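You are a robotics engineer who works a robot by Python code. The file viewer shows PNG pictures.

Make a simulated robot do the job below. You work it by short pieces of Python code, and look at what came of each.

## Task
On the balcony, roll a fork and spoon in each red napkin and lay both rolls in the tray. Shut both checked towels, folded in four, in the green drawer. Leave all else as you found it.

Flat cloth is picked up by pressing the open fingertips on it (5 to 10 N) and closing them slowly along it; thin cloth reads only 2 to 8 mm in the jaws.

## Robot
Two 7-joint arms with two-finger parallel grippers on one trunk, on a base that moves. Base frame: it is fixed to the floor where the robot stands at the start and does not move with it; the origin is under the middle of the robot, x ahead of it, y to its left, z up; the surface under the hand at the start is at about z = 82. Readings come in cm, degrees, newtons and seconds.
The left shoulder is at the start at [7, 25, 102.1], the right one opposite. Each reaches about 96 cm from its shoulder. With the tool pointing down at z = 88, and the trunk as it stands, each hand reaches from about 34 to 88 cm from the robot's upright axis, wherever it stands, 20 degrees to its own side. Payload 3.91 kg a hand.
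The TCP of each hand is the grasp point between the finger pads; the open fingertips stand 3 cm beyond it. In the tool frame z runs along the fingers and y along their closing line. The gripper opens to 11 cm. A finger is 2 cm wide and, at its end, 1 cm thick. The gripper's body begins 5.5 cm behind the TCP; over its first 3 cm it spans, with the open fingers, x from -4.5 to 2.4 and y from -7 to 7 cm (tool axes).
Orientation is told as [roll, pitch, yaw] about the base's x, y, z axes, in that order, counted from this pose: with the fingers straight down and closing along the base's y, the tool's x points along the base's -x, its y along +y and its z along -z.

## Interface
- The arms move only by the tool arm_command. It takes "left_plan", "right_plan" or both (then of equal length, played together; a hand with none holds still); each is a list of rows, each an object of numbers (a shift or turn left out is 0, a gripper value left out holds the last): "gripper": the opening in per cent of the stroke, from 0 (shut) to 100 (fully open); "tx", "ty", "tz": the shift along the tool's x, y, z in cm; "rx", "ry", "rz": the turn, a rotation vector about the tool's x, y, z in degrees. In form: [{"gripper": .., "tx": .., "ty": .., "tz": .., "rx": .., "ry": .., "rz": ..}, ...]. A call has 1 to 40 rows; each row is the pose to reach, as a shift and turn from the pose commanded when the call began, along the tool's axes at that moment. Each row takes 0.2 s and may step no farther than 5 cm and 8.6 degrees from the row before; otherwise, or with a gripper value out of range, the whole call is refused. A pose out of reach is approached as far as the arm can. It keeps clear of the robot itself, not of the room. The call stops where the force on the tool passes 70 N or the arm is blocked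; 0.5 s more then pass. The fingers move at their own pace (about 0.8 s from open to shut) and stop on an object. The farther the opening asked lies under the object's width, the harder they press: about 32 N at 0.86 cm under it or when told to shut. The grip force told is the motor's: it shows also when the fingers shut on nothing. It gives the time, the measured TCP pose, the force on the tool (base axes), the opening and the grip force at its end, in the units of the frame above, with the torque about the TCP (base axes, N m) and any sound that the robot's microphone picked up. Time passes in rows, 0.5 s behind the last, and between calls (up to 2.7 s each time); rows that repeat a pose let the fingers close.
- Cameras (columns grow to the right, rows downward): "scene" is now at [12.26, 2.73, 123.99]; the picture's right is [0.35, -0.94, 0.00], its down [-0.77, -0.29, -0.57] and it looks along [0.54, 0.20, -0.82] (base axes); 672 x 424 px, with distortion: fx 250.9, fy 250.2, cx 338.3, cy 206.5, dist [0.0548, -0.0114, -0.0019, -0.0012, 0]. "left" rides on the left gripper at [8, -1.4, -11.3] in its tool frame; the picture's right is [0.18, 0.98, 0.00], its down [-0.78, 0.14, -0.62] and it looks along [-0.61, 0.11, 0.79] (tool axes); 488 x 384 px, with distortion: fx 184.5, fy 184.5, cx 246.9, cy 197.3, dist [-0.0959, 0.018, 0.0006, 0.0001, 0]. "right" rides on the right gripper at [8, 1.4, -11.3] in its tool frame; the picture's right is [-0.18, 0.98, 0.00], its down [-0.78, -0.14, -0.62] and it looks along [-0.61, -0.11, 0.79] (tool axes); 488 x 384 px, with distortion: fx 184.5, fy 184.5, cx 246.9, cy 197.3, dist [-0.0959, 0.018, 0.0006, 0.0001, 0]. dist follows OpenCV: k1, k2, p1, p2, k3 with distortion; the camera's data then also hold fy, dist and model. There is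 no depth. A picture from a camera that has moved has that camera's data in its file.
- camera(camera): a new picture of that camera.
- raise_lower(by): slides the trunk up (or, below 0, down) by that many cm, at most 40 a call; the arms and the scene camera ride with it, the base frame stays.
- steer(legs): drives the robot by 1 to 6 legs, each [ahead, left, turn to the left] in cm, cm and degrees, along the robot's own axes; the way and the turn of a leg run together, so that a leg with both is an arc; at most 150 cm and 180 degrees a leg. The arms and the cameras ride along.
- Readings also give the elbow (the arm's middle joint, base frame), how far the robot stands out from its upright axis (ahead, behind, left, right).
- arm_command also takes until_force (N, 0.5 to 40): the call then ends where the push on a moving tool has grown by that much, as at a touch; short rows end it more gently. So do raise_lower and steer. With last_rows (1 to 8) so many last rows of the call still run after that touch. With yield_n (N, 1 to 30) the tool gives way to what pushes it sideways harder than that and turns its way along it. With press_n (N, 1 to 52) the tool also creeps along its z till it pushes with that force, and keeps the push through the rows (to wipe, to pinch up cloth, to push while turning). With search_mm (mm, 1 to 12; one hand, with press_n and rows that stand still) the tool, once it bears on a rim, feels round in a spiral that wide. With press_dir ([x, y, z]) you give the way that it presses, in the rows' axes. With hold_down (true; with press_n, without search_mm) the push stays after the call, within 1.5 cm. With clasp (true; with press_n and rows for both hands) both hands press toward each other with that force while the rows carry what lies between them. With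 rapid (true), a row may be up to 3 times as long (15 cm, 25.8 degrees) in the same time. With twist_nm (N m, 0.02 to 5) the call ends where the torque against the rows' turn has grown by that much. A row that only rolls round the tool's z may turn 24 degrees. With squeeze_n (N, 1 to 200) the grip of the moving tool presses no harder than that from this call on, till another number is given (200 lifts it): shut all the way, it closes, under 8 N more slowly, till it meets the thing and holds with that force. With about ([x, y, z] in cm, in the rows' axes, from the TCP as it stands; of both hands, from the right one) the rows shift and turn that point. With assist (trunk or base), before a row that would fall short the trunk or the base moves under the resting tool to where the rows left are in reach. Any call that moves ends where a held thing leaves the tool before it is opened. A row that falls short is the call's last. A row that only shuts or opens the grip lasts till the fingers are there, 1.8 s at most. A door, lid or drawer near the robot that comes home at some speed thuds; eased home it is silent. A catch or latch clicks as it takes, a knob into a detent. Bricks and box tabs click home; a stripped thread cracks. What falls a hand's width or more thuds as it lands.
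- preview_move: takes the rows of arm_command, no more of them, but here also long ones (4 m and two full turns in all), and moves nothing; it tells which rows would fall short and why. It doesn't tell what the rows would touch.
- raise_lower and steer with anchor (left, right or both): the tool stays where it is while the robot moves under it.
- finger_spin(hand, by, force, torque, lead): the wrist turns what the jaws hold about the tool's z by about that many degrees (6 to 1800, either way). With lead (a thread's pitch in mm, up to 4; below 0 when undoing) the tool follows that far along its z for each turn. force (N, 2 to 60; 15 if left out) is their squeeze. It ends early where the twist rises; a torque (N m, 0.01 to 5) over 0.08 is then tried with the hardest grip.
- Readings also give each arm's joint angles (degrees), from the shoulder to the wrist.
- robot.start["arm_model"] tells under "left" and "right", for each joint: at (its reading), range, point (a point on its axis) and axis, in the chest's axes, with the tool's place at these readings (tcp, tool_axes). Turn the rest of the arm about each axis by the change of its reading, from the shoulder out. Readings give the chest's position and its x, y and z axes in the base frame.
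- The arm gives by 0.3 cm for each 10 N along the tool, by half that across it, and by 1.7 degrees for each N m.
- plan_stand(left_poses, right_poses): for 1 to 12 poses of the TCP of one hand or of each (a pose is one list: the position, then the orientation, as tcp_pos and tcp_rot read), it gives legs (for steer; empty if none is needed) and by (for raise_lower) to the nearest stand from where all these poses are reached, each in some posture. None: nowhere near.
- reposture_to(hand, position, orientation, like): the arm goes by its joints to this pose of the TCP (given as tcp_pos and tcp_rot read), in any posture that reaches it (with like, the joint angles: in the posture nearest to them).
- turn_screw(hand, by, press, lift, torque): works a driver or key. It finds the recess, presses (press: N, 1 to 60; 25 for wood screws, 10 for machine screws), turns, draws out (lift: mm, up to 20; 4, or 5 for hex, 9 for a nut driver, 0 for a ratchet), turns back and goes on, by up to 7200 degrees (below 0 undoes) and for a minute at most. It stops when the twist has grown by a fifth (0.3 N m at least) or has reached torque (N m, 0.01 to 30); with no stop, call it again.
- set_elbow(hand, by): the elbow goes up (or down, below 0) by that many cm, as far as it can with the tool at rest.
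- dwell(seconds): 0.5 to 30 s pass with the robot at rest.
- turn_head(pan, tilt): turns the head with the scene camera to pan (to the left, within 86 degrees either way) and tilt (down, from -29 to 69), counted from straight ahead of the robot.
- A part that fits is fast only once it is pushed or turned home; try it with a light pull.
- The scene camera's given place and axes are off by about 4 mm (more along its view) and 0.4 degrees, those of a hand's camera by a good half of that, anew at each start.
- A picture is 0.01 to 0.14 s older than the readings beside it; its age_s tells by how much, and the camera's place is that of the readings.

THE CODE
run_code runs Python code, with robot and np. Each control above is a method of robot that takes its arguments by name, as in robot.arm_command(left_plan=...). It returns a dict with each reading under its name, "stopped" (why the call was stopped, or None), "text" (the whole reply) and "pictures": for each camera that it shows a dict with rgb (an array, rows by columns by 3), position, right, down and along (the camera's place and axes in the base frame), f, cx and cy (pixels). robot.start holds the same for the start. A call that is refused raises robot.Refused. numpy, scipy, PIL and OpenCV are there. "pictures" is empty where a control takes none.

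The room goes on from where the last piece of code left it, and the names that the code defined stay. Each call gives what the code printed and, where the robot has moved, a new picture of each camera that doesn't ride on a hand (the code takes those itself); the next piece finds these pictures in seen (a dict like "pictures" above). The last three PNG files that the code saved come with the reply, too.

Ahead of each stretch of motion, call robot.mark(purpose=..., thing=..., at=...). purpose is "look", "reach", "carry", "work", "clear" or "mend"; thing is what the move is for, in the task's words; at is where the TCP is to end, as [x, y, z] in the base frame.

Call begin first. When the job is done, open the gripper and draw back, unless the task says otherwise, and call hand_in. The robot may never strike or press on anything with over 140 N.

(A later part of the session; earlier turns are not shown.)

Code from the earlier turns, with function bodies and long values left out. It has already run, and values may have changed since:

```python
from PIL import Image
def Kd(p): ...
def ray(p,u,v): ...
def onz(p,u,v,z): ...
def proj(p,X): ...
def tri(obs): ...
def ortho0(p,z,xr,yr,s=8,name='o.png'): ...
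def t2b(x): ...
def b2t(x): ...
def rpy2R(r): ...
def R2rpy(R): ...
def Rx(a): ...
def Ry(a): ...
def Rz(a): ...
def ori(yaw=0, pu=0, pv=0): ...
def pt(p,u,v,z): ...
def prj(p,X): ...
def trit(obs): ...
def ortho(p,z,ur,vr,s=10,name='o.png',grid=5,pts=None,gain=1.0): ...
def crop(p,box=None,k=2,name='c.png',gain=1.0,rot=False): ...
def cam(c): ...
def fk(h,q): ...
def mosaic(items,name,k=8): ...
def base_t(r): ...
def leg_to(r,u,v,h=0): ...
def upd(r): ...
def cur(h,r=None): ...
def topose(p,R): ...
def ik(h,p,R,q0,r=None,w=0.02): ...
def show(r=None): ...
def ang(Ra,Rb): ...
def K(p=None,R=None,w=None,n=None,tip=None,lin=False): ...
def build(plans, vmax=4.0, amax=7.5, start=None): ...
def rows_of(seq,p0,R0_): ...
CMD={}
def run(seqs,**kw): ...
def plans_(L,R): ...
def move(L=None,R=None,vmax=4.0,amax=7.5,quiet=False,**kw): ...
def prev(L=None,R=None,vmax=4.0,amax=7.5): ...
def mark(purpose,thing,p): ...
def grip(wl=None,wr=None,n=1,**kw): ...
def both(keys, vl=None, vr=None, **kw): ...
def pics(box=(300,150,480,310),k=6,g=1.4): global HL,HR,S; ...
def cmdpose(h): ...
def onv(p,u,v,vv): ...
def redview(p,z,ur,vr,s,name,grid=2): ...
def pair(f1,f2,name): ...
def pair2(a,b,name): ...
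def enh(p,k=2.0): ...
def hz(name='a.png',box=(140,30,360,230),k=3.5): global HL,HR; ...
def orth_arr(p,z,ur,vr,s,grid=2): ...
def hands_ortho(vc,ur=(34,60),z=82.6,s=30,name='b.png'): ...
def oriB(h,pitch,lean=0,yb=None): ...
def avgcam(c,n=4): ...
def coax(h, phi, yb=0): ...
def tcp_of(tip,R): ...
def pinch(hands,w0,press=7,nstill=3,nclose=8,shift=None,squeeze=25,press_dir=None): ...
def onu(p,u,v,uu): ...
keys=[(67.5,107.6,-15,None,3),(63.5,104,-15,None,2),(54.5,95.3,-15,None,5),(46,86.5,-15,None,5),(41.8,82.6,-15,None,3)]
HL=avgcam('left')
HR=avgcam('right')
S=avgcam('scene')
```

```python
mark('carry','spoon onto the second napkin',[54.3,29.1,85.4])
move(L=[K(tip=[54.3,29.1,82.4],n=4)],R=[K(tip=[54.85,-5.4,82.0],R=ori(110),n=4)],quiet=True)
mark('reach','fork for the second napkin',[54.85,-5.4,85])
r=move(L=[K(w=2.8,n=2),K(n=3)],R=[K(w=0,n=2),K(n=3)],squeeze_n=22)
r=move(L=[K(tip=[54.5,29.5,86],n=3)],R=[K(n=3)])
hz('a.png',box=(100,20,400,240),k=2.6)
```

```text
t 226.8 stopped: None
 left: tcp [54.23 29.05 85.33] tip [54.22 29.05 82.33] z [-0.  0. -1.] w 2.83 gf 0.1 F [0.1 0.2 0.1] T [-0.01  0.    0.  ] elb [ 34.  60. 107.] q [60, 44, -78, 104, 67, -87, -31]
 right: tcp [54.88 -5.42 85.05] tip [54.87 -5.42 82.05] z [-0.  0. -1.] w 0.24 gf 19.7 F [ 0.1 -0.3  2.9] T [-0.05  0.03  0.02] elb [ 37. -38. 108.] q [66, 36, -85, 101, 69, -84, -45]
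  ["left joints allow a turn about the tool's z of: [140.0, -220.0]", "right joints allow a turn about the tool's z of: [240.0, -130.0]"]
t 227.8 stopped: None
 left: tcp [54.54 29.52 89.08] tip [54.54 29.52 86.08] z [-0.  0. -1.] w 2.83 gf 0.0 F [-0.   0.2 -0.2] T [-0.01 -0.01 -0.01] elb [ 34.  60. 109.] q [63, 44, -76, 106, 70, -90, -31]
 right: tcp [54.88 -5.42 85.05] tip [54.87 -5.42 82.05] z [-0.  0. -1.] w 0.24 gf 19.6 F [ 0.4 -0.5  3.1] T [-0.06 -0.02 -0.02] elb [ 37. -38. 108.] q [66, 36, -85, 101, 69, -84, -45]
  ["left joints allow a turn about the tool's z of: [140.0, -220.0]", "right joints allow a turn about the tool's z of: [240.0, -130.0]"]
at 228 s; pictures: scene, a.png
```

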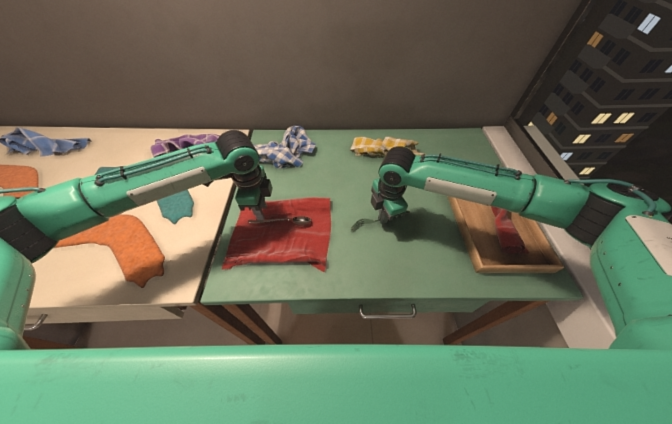

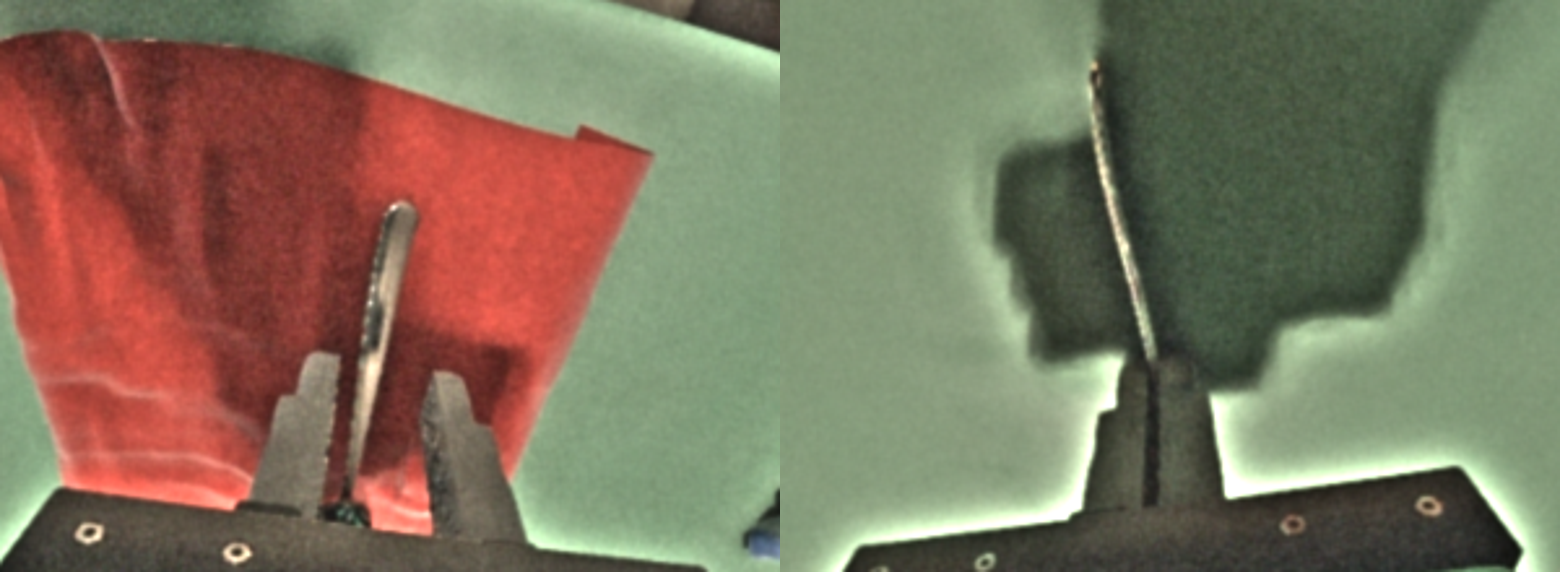

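```python
mark('carry','fork onto the second napkin',[54.5,24.6,86.7])
CMD.clear()
Lk=[K(tip=[56,32,88],n=3),K(tip=[59.5,37,88.5],n=5),K(tip=[60,37.5,88],n=4),K(n=3)]
Rk=[K(tip=[54.8,-4.5,86],R=ori(108)),K(tip=[54.3,11,88],R=ori(97,10)),K(tip=[54,24,86.5],R=ori(90,22)),K(tip=[54.1,24.6,83.9],R=ori(90,26))]
prev(Lk,Rk); move(Lk,Rk)
hz('b.png',box=(100,20,400,240),k=2.6)
mark('clear','fork',[60,15.5,90])
move(R=[K(tip=[54.1,24.6,84.0],w=1.8,n=2),K(n=1)],quiet=True,squeeze_n=200)
move(L=[K(tip=[60.3,36.5,88],n=2),K(tip=[61.5,33,86],w=3.4,n=4)],R=[K(tip=[55.3,24.2,86.8],R=ori(90,18)),K(tip=[62,15.5,86.5],R=ori(90,0),w=3.4)])
HL=avgcam('left');HR=avgcam('right');S=cam('scene'); hands_ortho(24.5,(44,70),z=82.3); crop(S,(200,180,350,290),8,name='c.png',gain=1.2); hz('a.png',box=(100,20,400,240),k=2.6)
```

```text
15 rows: every row is in reach
t 231.9 stopped: None
 left: tcp [59.98 37.56 90.95] tip [59.98 37.56 87.95] z [-0.  0. -1.] w 2.83 gf 0.1 F [ 0.2  0.  -0.2] T [0.01 0.03 0.  ] elb [ 32.  63. 111.] q [66, 49, -75, 97, 74, -89, -44]
 right: tcp [55.46 24.54 86.68] tip [54.15 24.54 83.98] z [-0.43  0.   -0.9 ] w 0.24 gf 20.1 F [-0.1  0.  -0.3] T [-0.03 -0.03  0.02] elb [ 43.  -6. 108.] q [68, -12, -80, 48, 86, -99, -30]
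  ["left joints allow a turn about the tool's z of: [130.0, -150.0]", "right joints allow a turn about the tool's z of: [200.0, -140.0]"]
t 235.1 stopped: None
 left: tcp [61.5  32.95 88.98] tip [61.49 32.96 85.98] z [-0.  0. -1.] w 3.25 gf 0.1 F [-0.1  0.3 -0.1] T [-0.   -0.01  0.  ] elb [ 35.  59. 110.] q [66, 42, -76, 93, 72, -89, -42]
 right: tcp [62.01 15.54 89.47] tip [62.   15.55 86.47] z [-0.  0. -1.] w 3.36 gf 0.0 F [-0.   0.2  0.1] T [-0.04 -0.01  0.02] elb [ 45. -18. 110.] q [73, 5, -84, 72, 72, -88, -24]
  ["left joints allow a turn about the tool's z of: [130.0, -230.0]", "right joints allow a turn about the tool's z of: [220.0, -150.0]"]
at 235 s; pictures: scene, b.png, c.png, a.png
```

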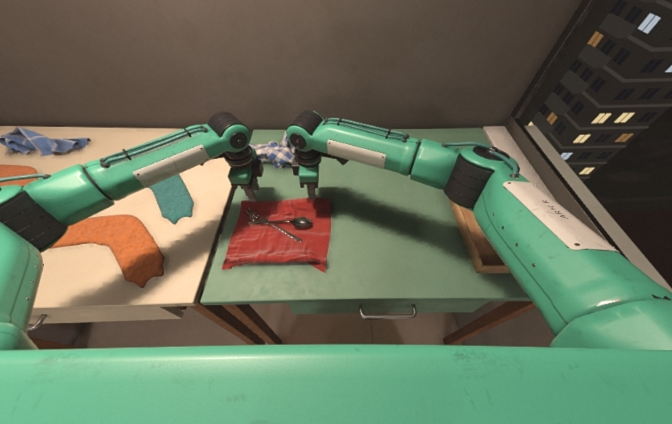

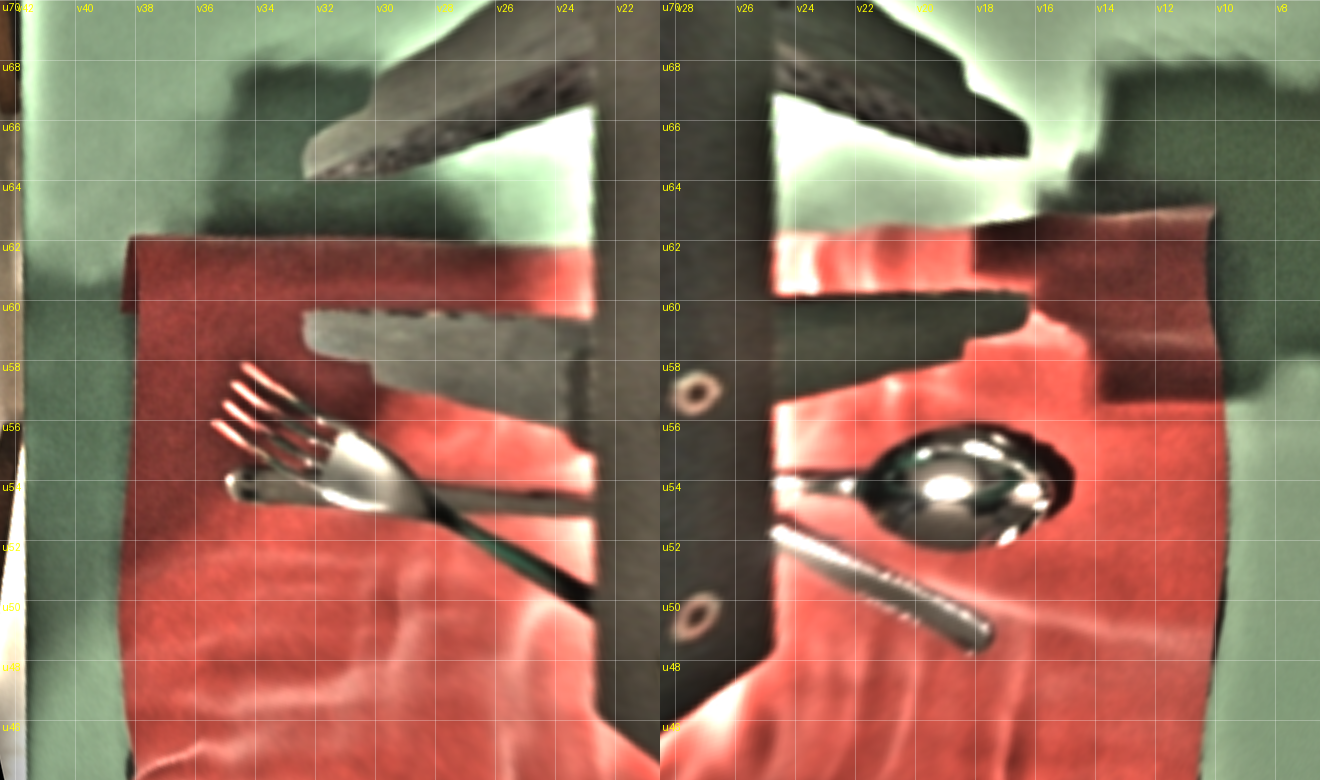

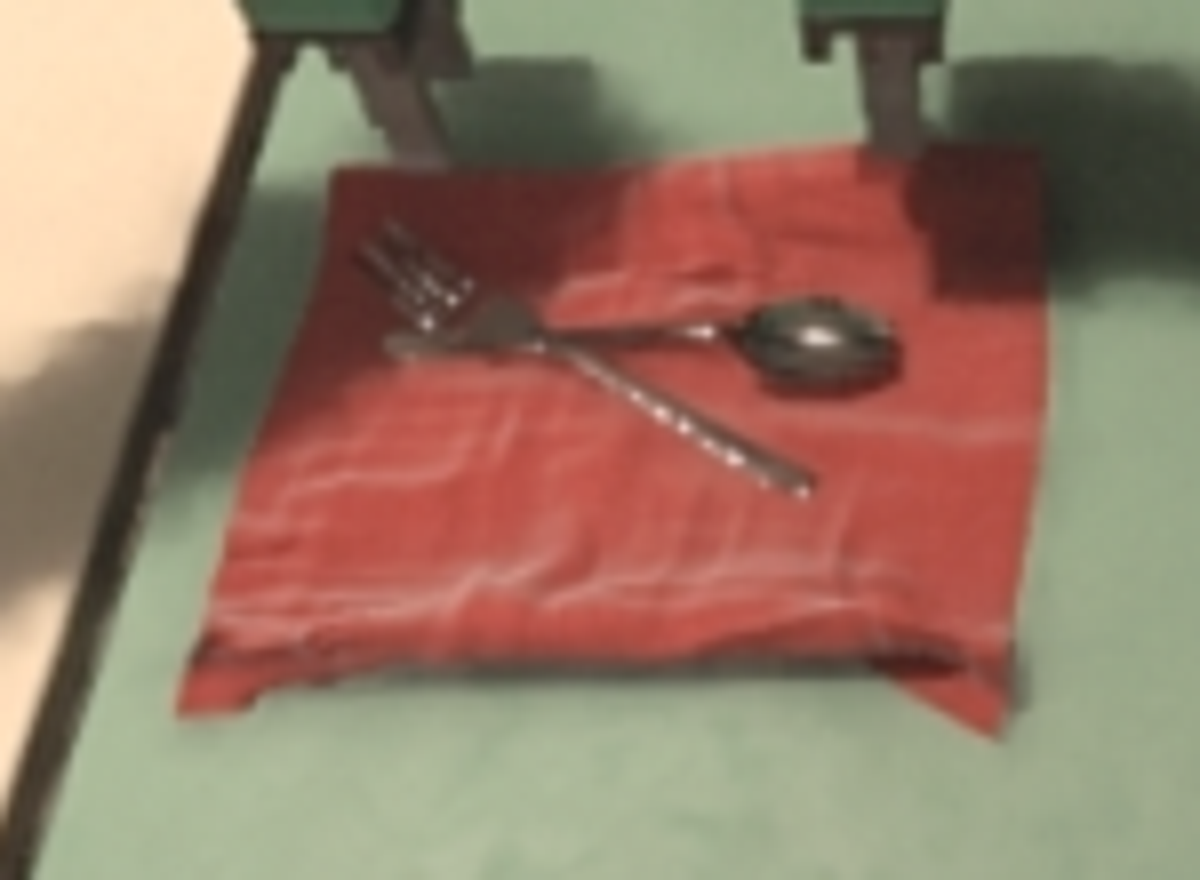

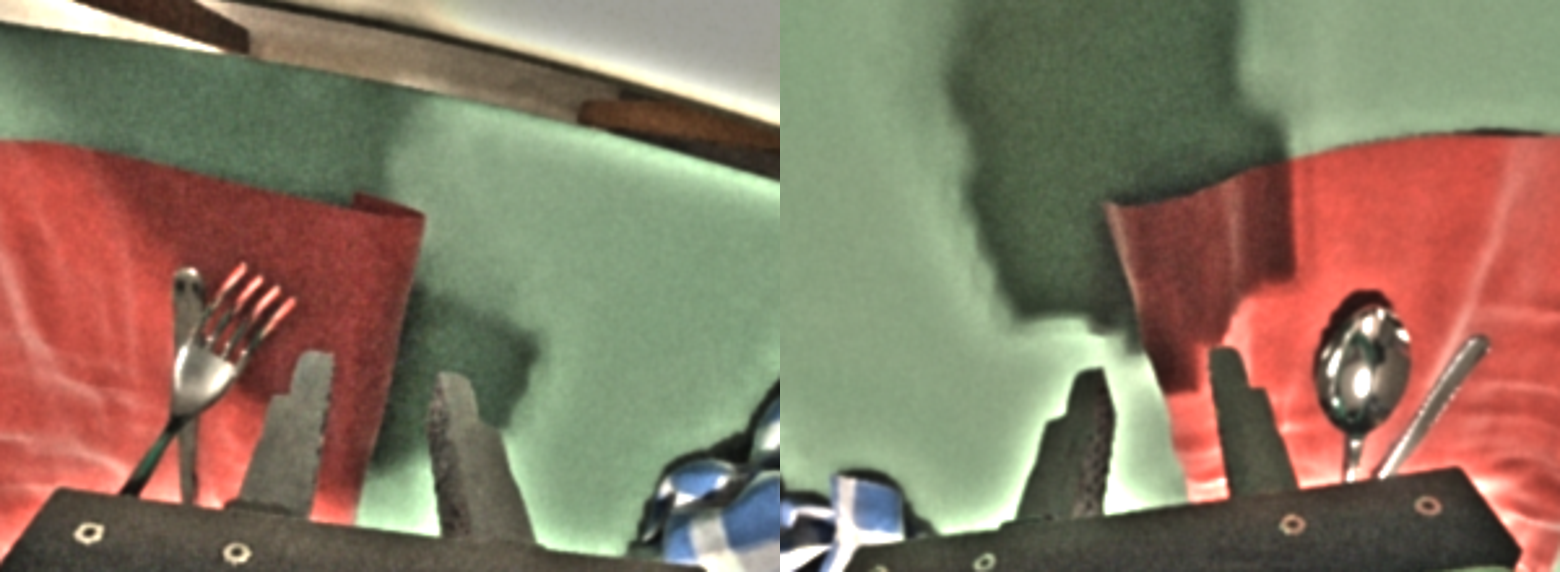

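```python
mark('mend','fork: straighten it beside the spoon',[53.2,23,85.2])
move(L=[K(tip=[61.5,35.5,86],n=3),K(n=3),K(n=5),K(n=2)],
     R=[K(tip=[54,22,85.8],w=5.5),K(tip=[52.3,23,82.15]),K(tip=[53.3,23,82.15],w=1.9),K()],quiet=True)
HR=cam('right'); crop(enh(HR,1.3),(100,20,400,240),3.5,name='a.png')
move(L=[K(n=1),K(n=2),K(tip=[61.6,33,85.5],n=4)],R=[K(tip=[53.1,23,82.3],w=2.8),K(tip=[53.3,22.8,85.6]),K(tip=[62,15.5,86],w=3.4)])
HL=avgcam('left');HR=avgcam('right');S=cam('scene'); hands_ortho(24.5,(44,70),z=82.3); crop(S,(200,180,350,290),8,name='c.png',gain=1.2)
```

```text
t 240.4 stopped: None
 left: tcp [61.64 32.99 88.42] tip [61.63 32.99 85.42] z [-0.  0. -1.] w 3.25 gf 0.0 F [0.4 0.6 0. ] T [-0.07  0.04 -0.01] elb [ 35.  59. 109.] q [65, 42, -75, 92, 72, -88, -42]
 right: tcp [62.04 15.49 88.99] tip [62.04 15.49 85.99] z [ 0.  0. -1.] w 3.36 gf 0.0 F [-0.2  0.5  0.3] T [-0.06 -0.02  0.01] elb [ 45. -18. 110.] q [73, 5, -85, 72, 72, -88, -24]
  ["left joints allow a turn about the tool's z of: [130.0, -230.0]", "right joints allow a turn about the tool's z of: [220.0, -150.0]"]
at 240 s; pictures: scene, a.png, b.png, c.png
```

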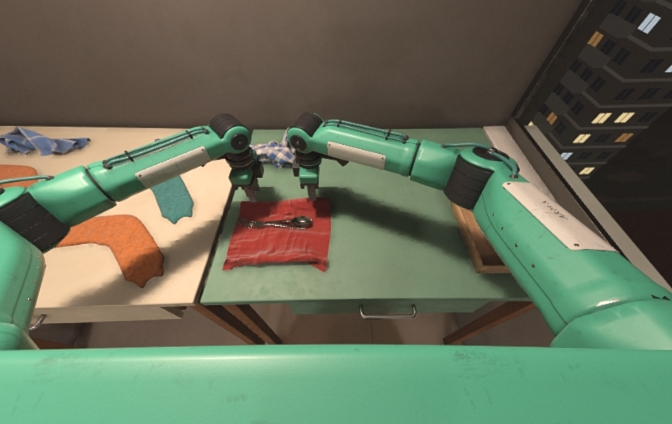

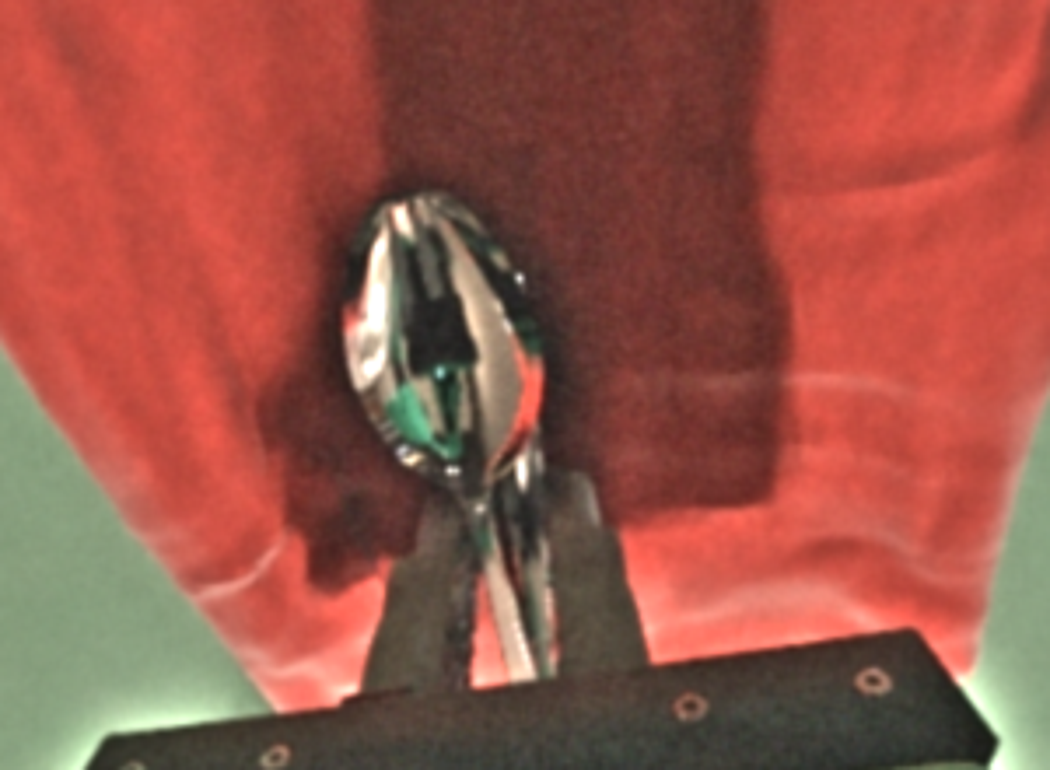

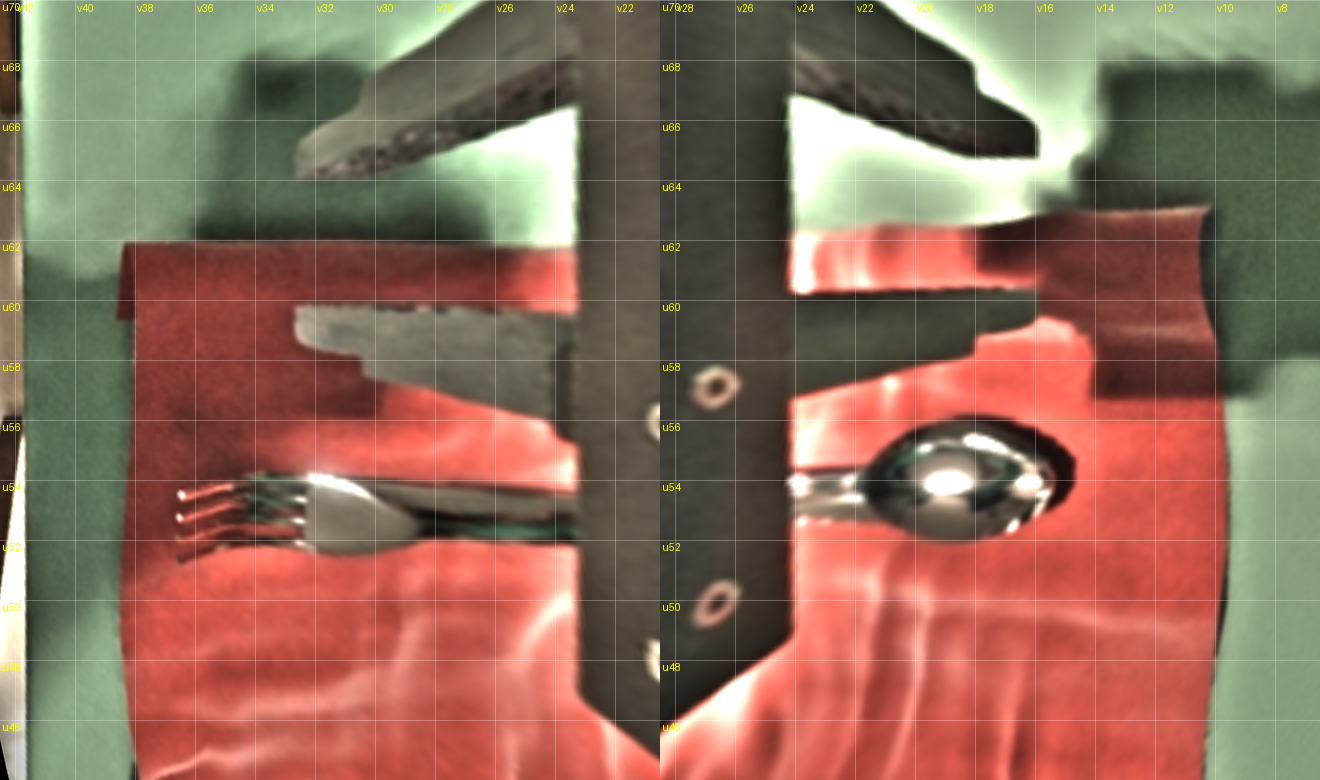

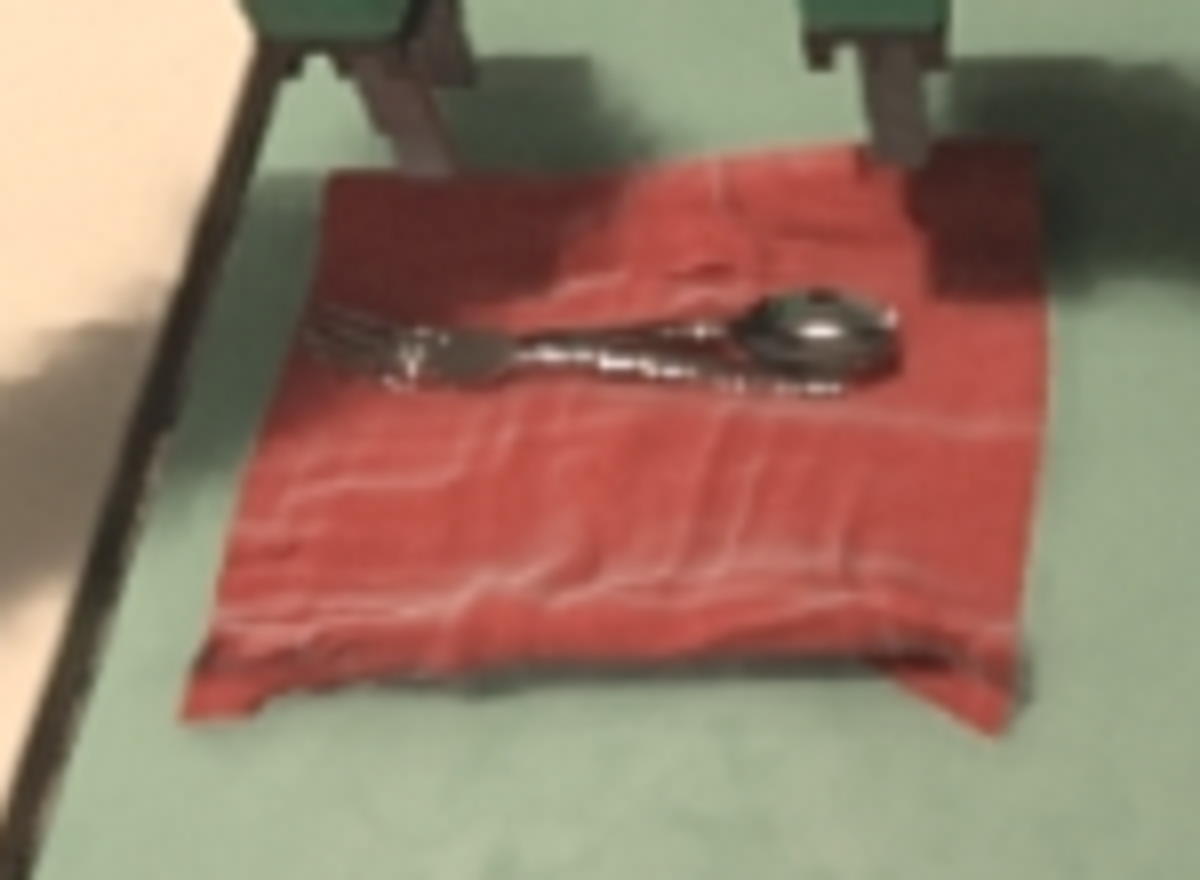

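```python
VL,VR=33.0,15.5
mark('reach','far edge of the second napkin',[60.8,VR,85])
move(L=[K(tip=[60.1,VL,82.35],w=2.9,n=4)],R=[K(tip=[60.9,VR,82.25],w=2.9)],quiet=True)
r=pinch(['left','right'],2.9,nclose=6,shift=[-0.3,0,0])
hz('a.png')
```

```text
t 246.4 stopped: None
 left: tcp [59.83 33.01 84.87] tip [59.84 33.   81.87] z [ 0. -0. -1.] w 0.24 gf 32.1 F [-0.7  0.9  6.4] T [ 0.02  0.01 -0.01] elb [ 34.  60. 108.] q [62, 43, -76, 94, 69, -85, -41]
 right: tcp [60.6  15.58 84.82] tip [60.59 15.57 81.82] z [-0. -0. -1.] w 0.21 gf 31.9 F [ 0.5 -0.4  6.6] T [-0.06  0.03  0.02] elb [ 44. -18. 108.] q [70, 5, -87, 72, 70, -85, -23]
  ["left joints allow a turn about the tool's z of: [130.0, -240.0]", "right joints allow a turn about the tool's z of: [220.0, -150.0]"]
at 246 s; pictures: scene, a.png
```

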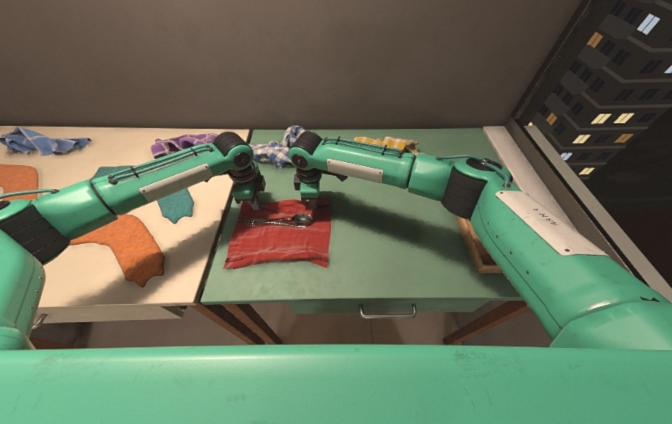

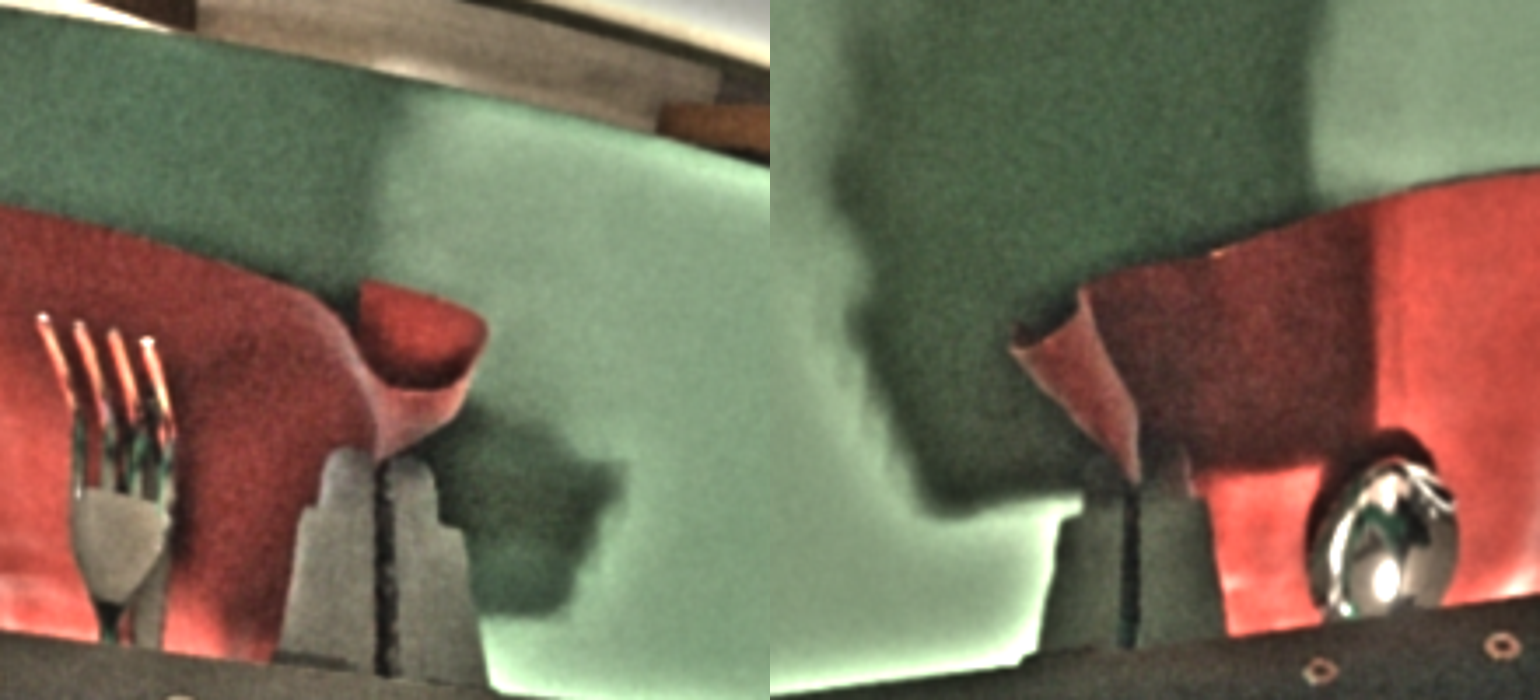

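```python
mark('work','second napkin: far edge over the cutlery',[48,VR,85.5])
CMD.clear()
both([((59.4,60),84,-7,None,2),((57.4,58),85.9,-18,None,2),((54.5,55),86.1,-33,None,3),((52,52.5),85.3,-47,None,2),((50.3,50.8),84.3,-53,None,2),((49.5,50),83.4,-50,None,2)])
hz('a.png'); S=cam('scene'); crop(S,(190,150,370,310),6,name='c.png',gain=1.3)
```

```text
t 249.4 stopped: None
 left: tcp [47.13 33.07 85.27] tip [49.43 33.05 83.35] z [ 0.77 -0.01 -0.64] w 0.24 gf 32.2 F [ 0.6 -0.7 -1.6] T [-0.11 -0.11 -0.11] elb [ 21.  67. 106.] q [40, 60, -84, 132, -4, -71, -2]
 right: tcp [47.65 15.44 85.09] tip [49.95 15.46 83.17] z [ 0.77  0.01 -0.64] w 0.21 gf 31.4 F [ 0.2  1.5 -0.2] T [0.04 0.01 0.04] elb [ 43. -19. 106.] q [67, 7, -109, 110, 13, -97, 21]
  ["left joints allow a turn about the tool's z of: [210.0, -270.0]", "right joints allow a turn about the tool's z of: [220.0, -160.0]"]
at 249 s; pictures: scene, a.png, c.png
```

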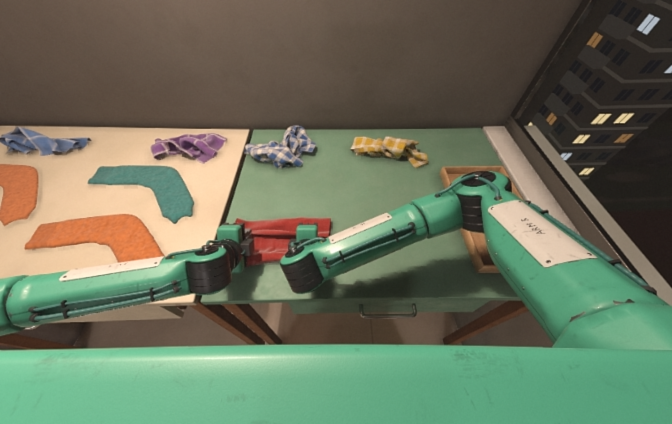

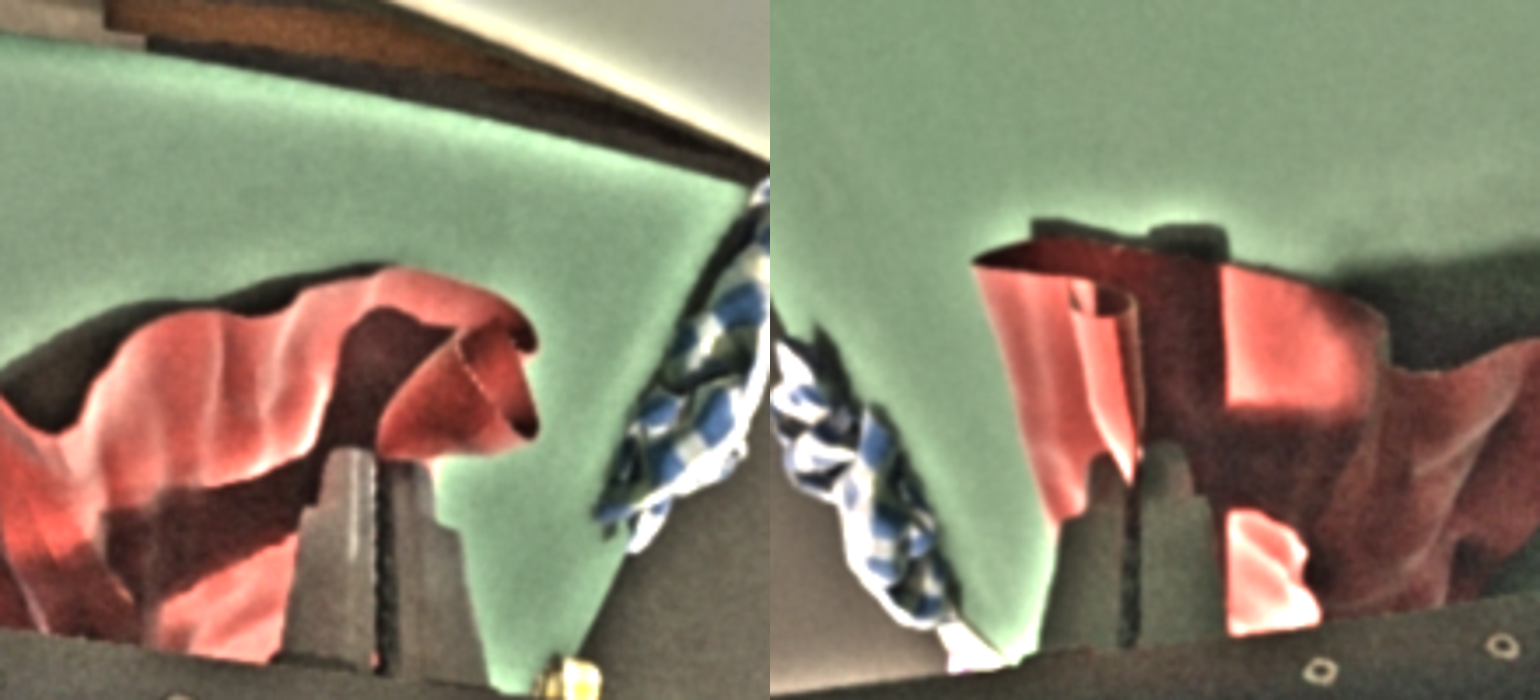

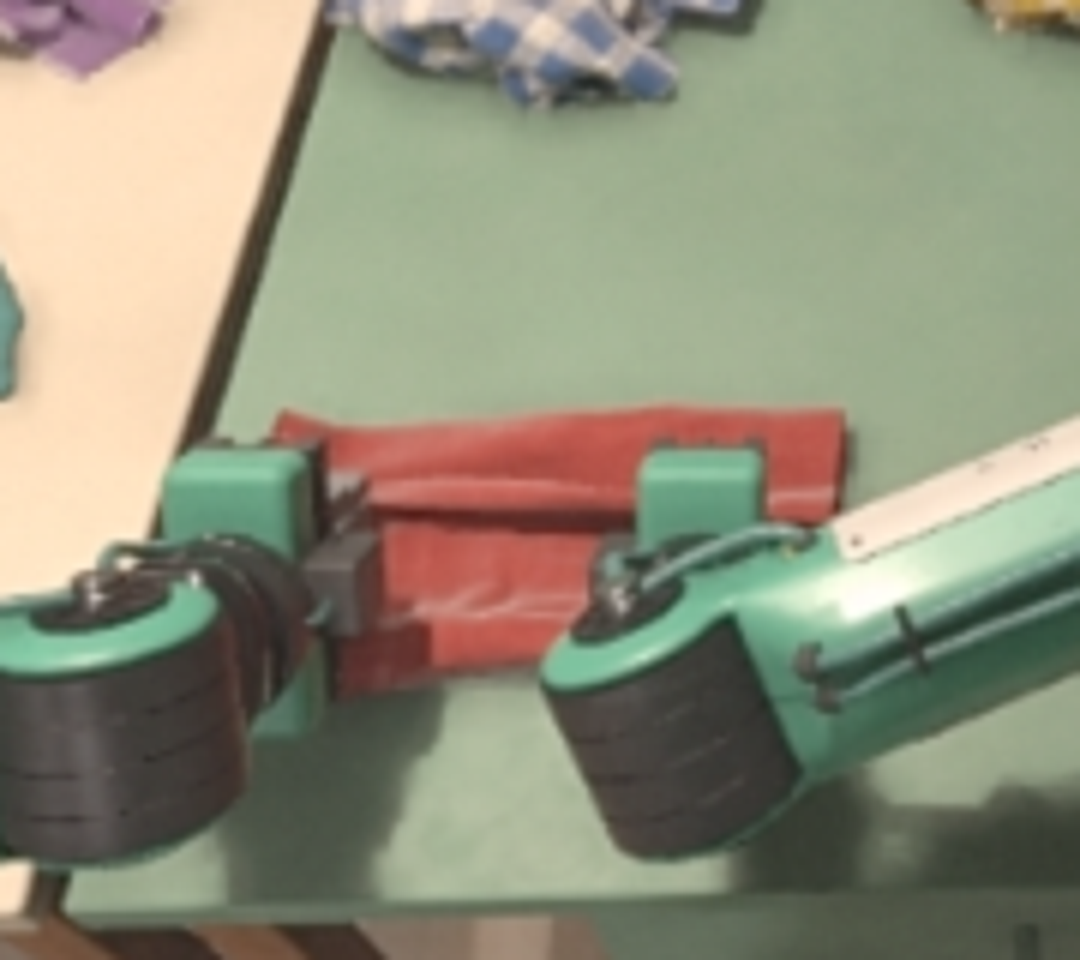

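```python
show()
```

```text
t 249.4 stopped: None
 left: tcp [47.13 33.07 85.27] tip [49.43 33.05 83.35] z [ 0.77 -0.01 -0.64] w 0.24 gf 32.2 F [ 0.6 -0.7 -1.6] T [-0.11 -0.11 -0.11] elb [ 21.  67. 106.] q [40, 60, -84, 132, -4, -71, -2]
 right: tcp [47.65 15.44 85.09] tip [49.95 15.46 83.17] z [ 0.77  0.01 -0.64] w 0.21 gf 31.4 F [ 0.2  1.5 -0.2] T [0.04 0.01 0.04] elb [ 43. -19. 106.] q [67, 7, -109, 110, 13, -97, 21]
  ["left joints allow a turn about the tool's z of: [210.0, -270.0]", "right joints allow a turn about the tool's z of: [220.0, -160.0]"]
at 249 s; pictures: none, as the robot has not moved
```

```python
hz('a.png',box=(60,0,440,300),k=2)
S=cam('scene'); Image.fromarray(S['rgb']).resize((1344,848),Image.LANCZOS).save('c.png')
```

```text
at 249 s; pictures: a.png, c.png
```

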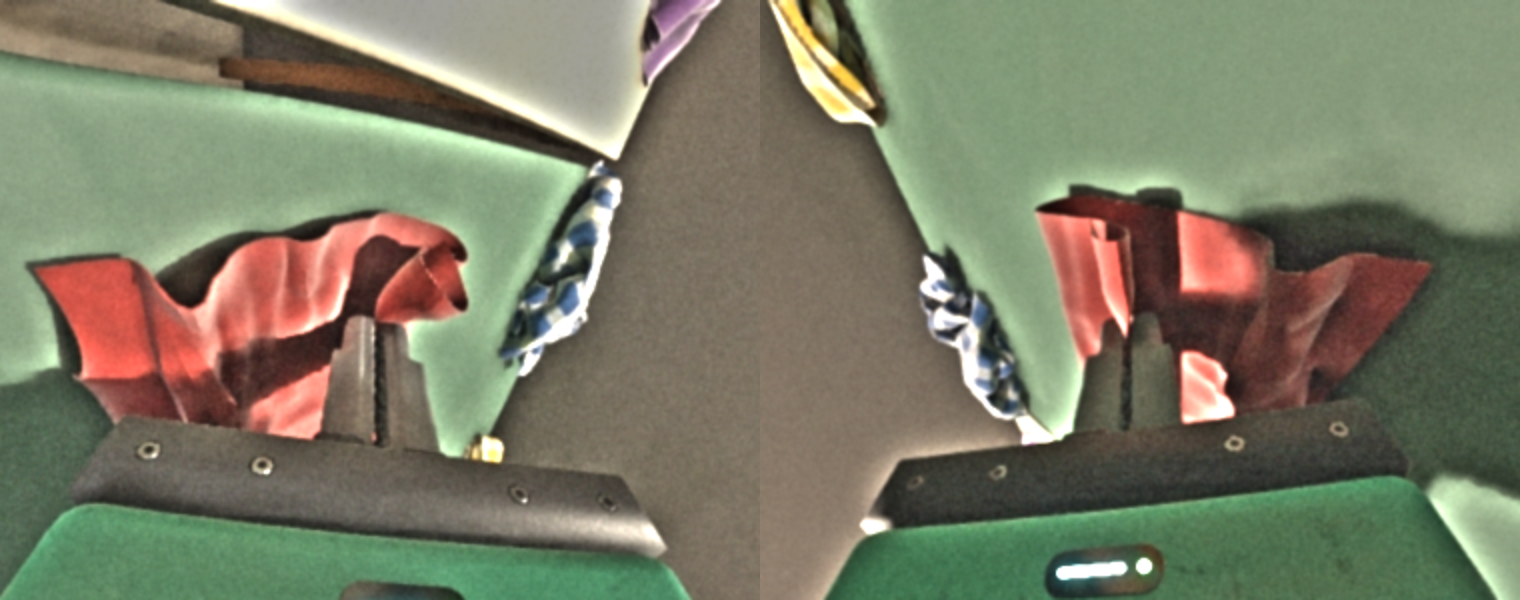

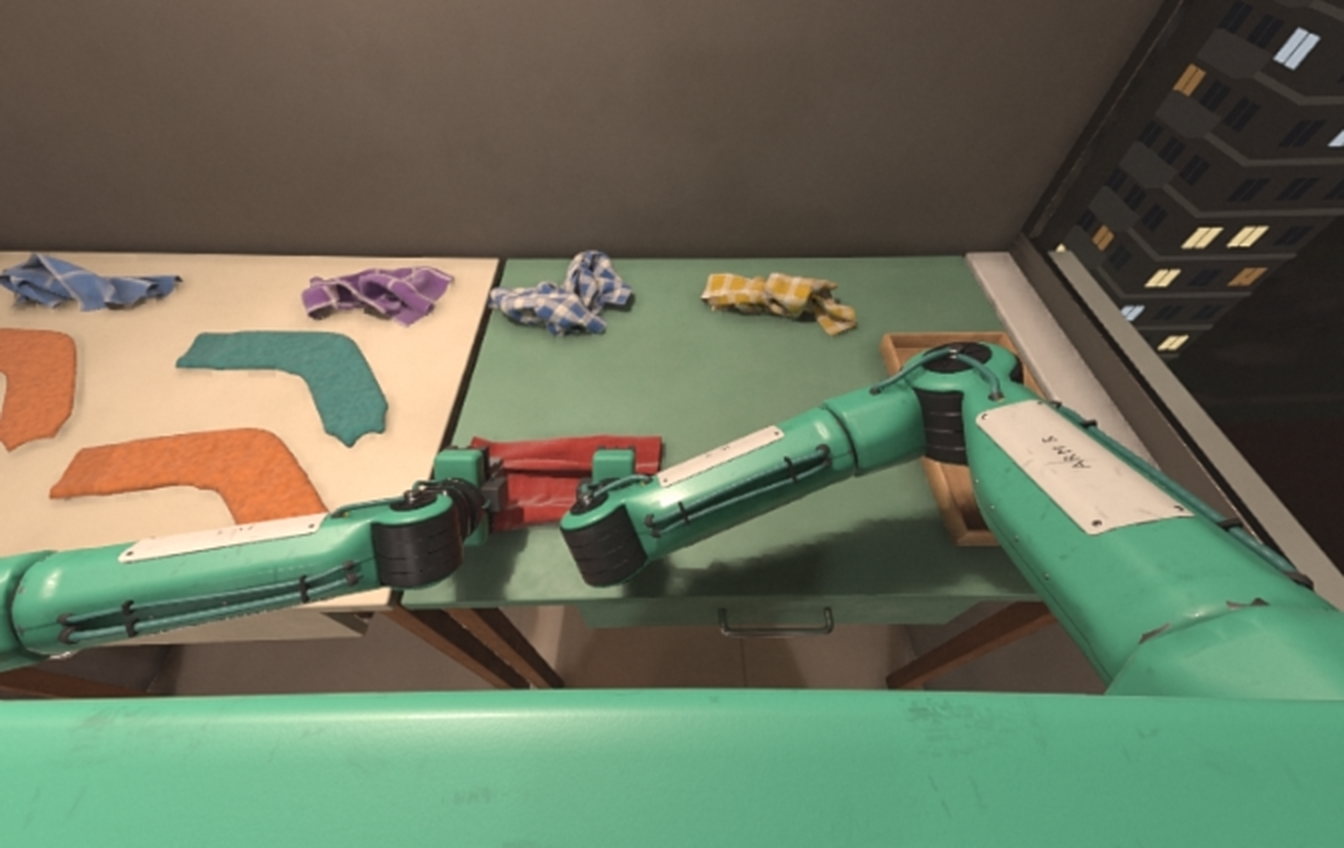

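```python
mark('clear','red napkin',[42,24,90.5])
r=both([((49.2,49.7),83.6,-50,1.9,2),((49.1,49.6),83.7,-50,2.0,1),((47.2,47.7),85.2,-43,2.6,2),(44.2,87.8,-20,3.2,4),(42.5,88,0,3.4,3)],squeeze_n=200)
hz('a.png',box=(60,0,440,300),k=2)
hands_ortho(24.5,(30,60),z=82.3,s=26)
S=cam('scene'); crop(S,(170,170,400,320),5,'c.png')
```

```text
t 252.6 stopped: None
 left: tcp [42.55 33.   91.09] tip [42.53 33.   88.09] z [-0.01 -0.   -1.  ] w 3.25 gf 0.0 F [0.2 0.2 0. ] T [-0.02  0.02  0.  ] elb [ 27.  66. 110.] q [58, 58, -74, 128, 70, -91, -22]
 right: tcp [42.54 15.41 90.97] tip [42.54 15.41 87.97] z [ 0.  0. -1.] w 3.5 gf 0.1 F [ 0.1  0.3 -0.1] T [-0.05  0.02  0.  ] elb [ 43. -21. 106.] q [65, 10, -84, 107, 67, -98, 4]
  ["left joints allow a turn about the tool's z of: [150.0, -200.0]", "right joints allow a turn about the tool's z of: [180.0, -180.0]"]
at 253 s; pictures: scene, a.png, b.png, c.png
```

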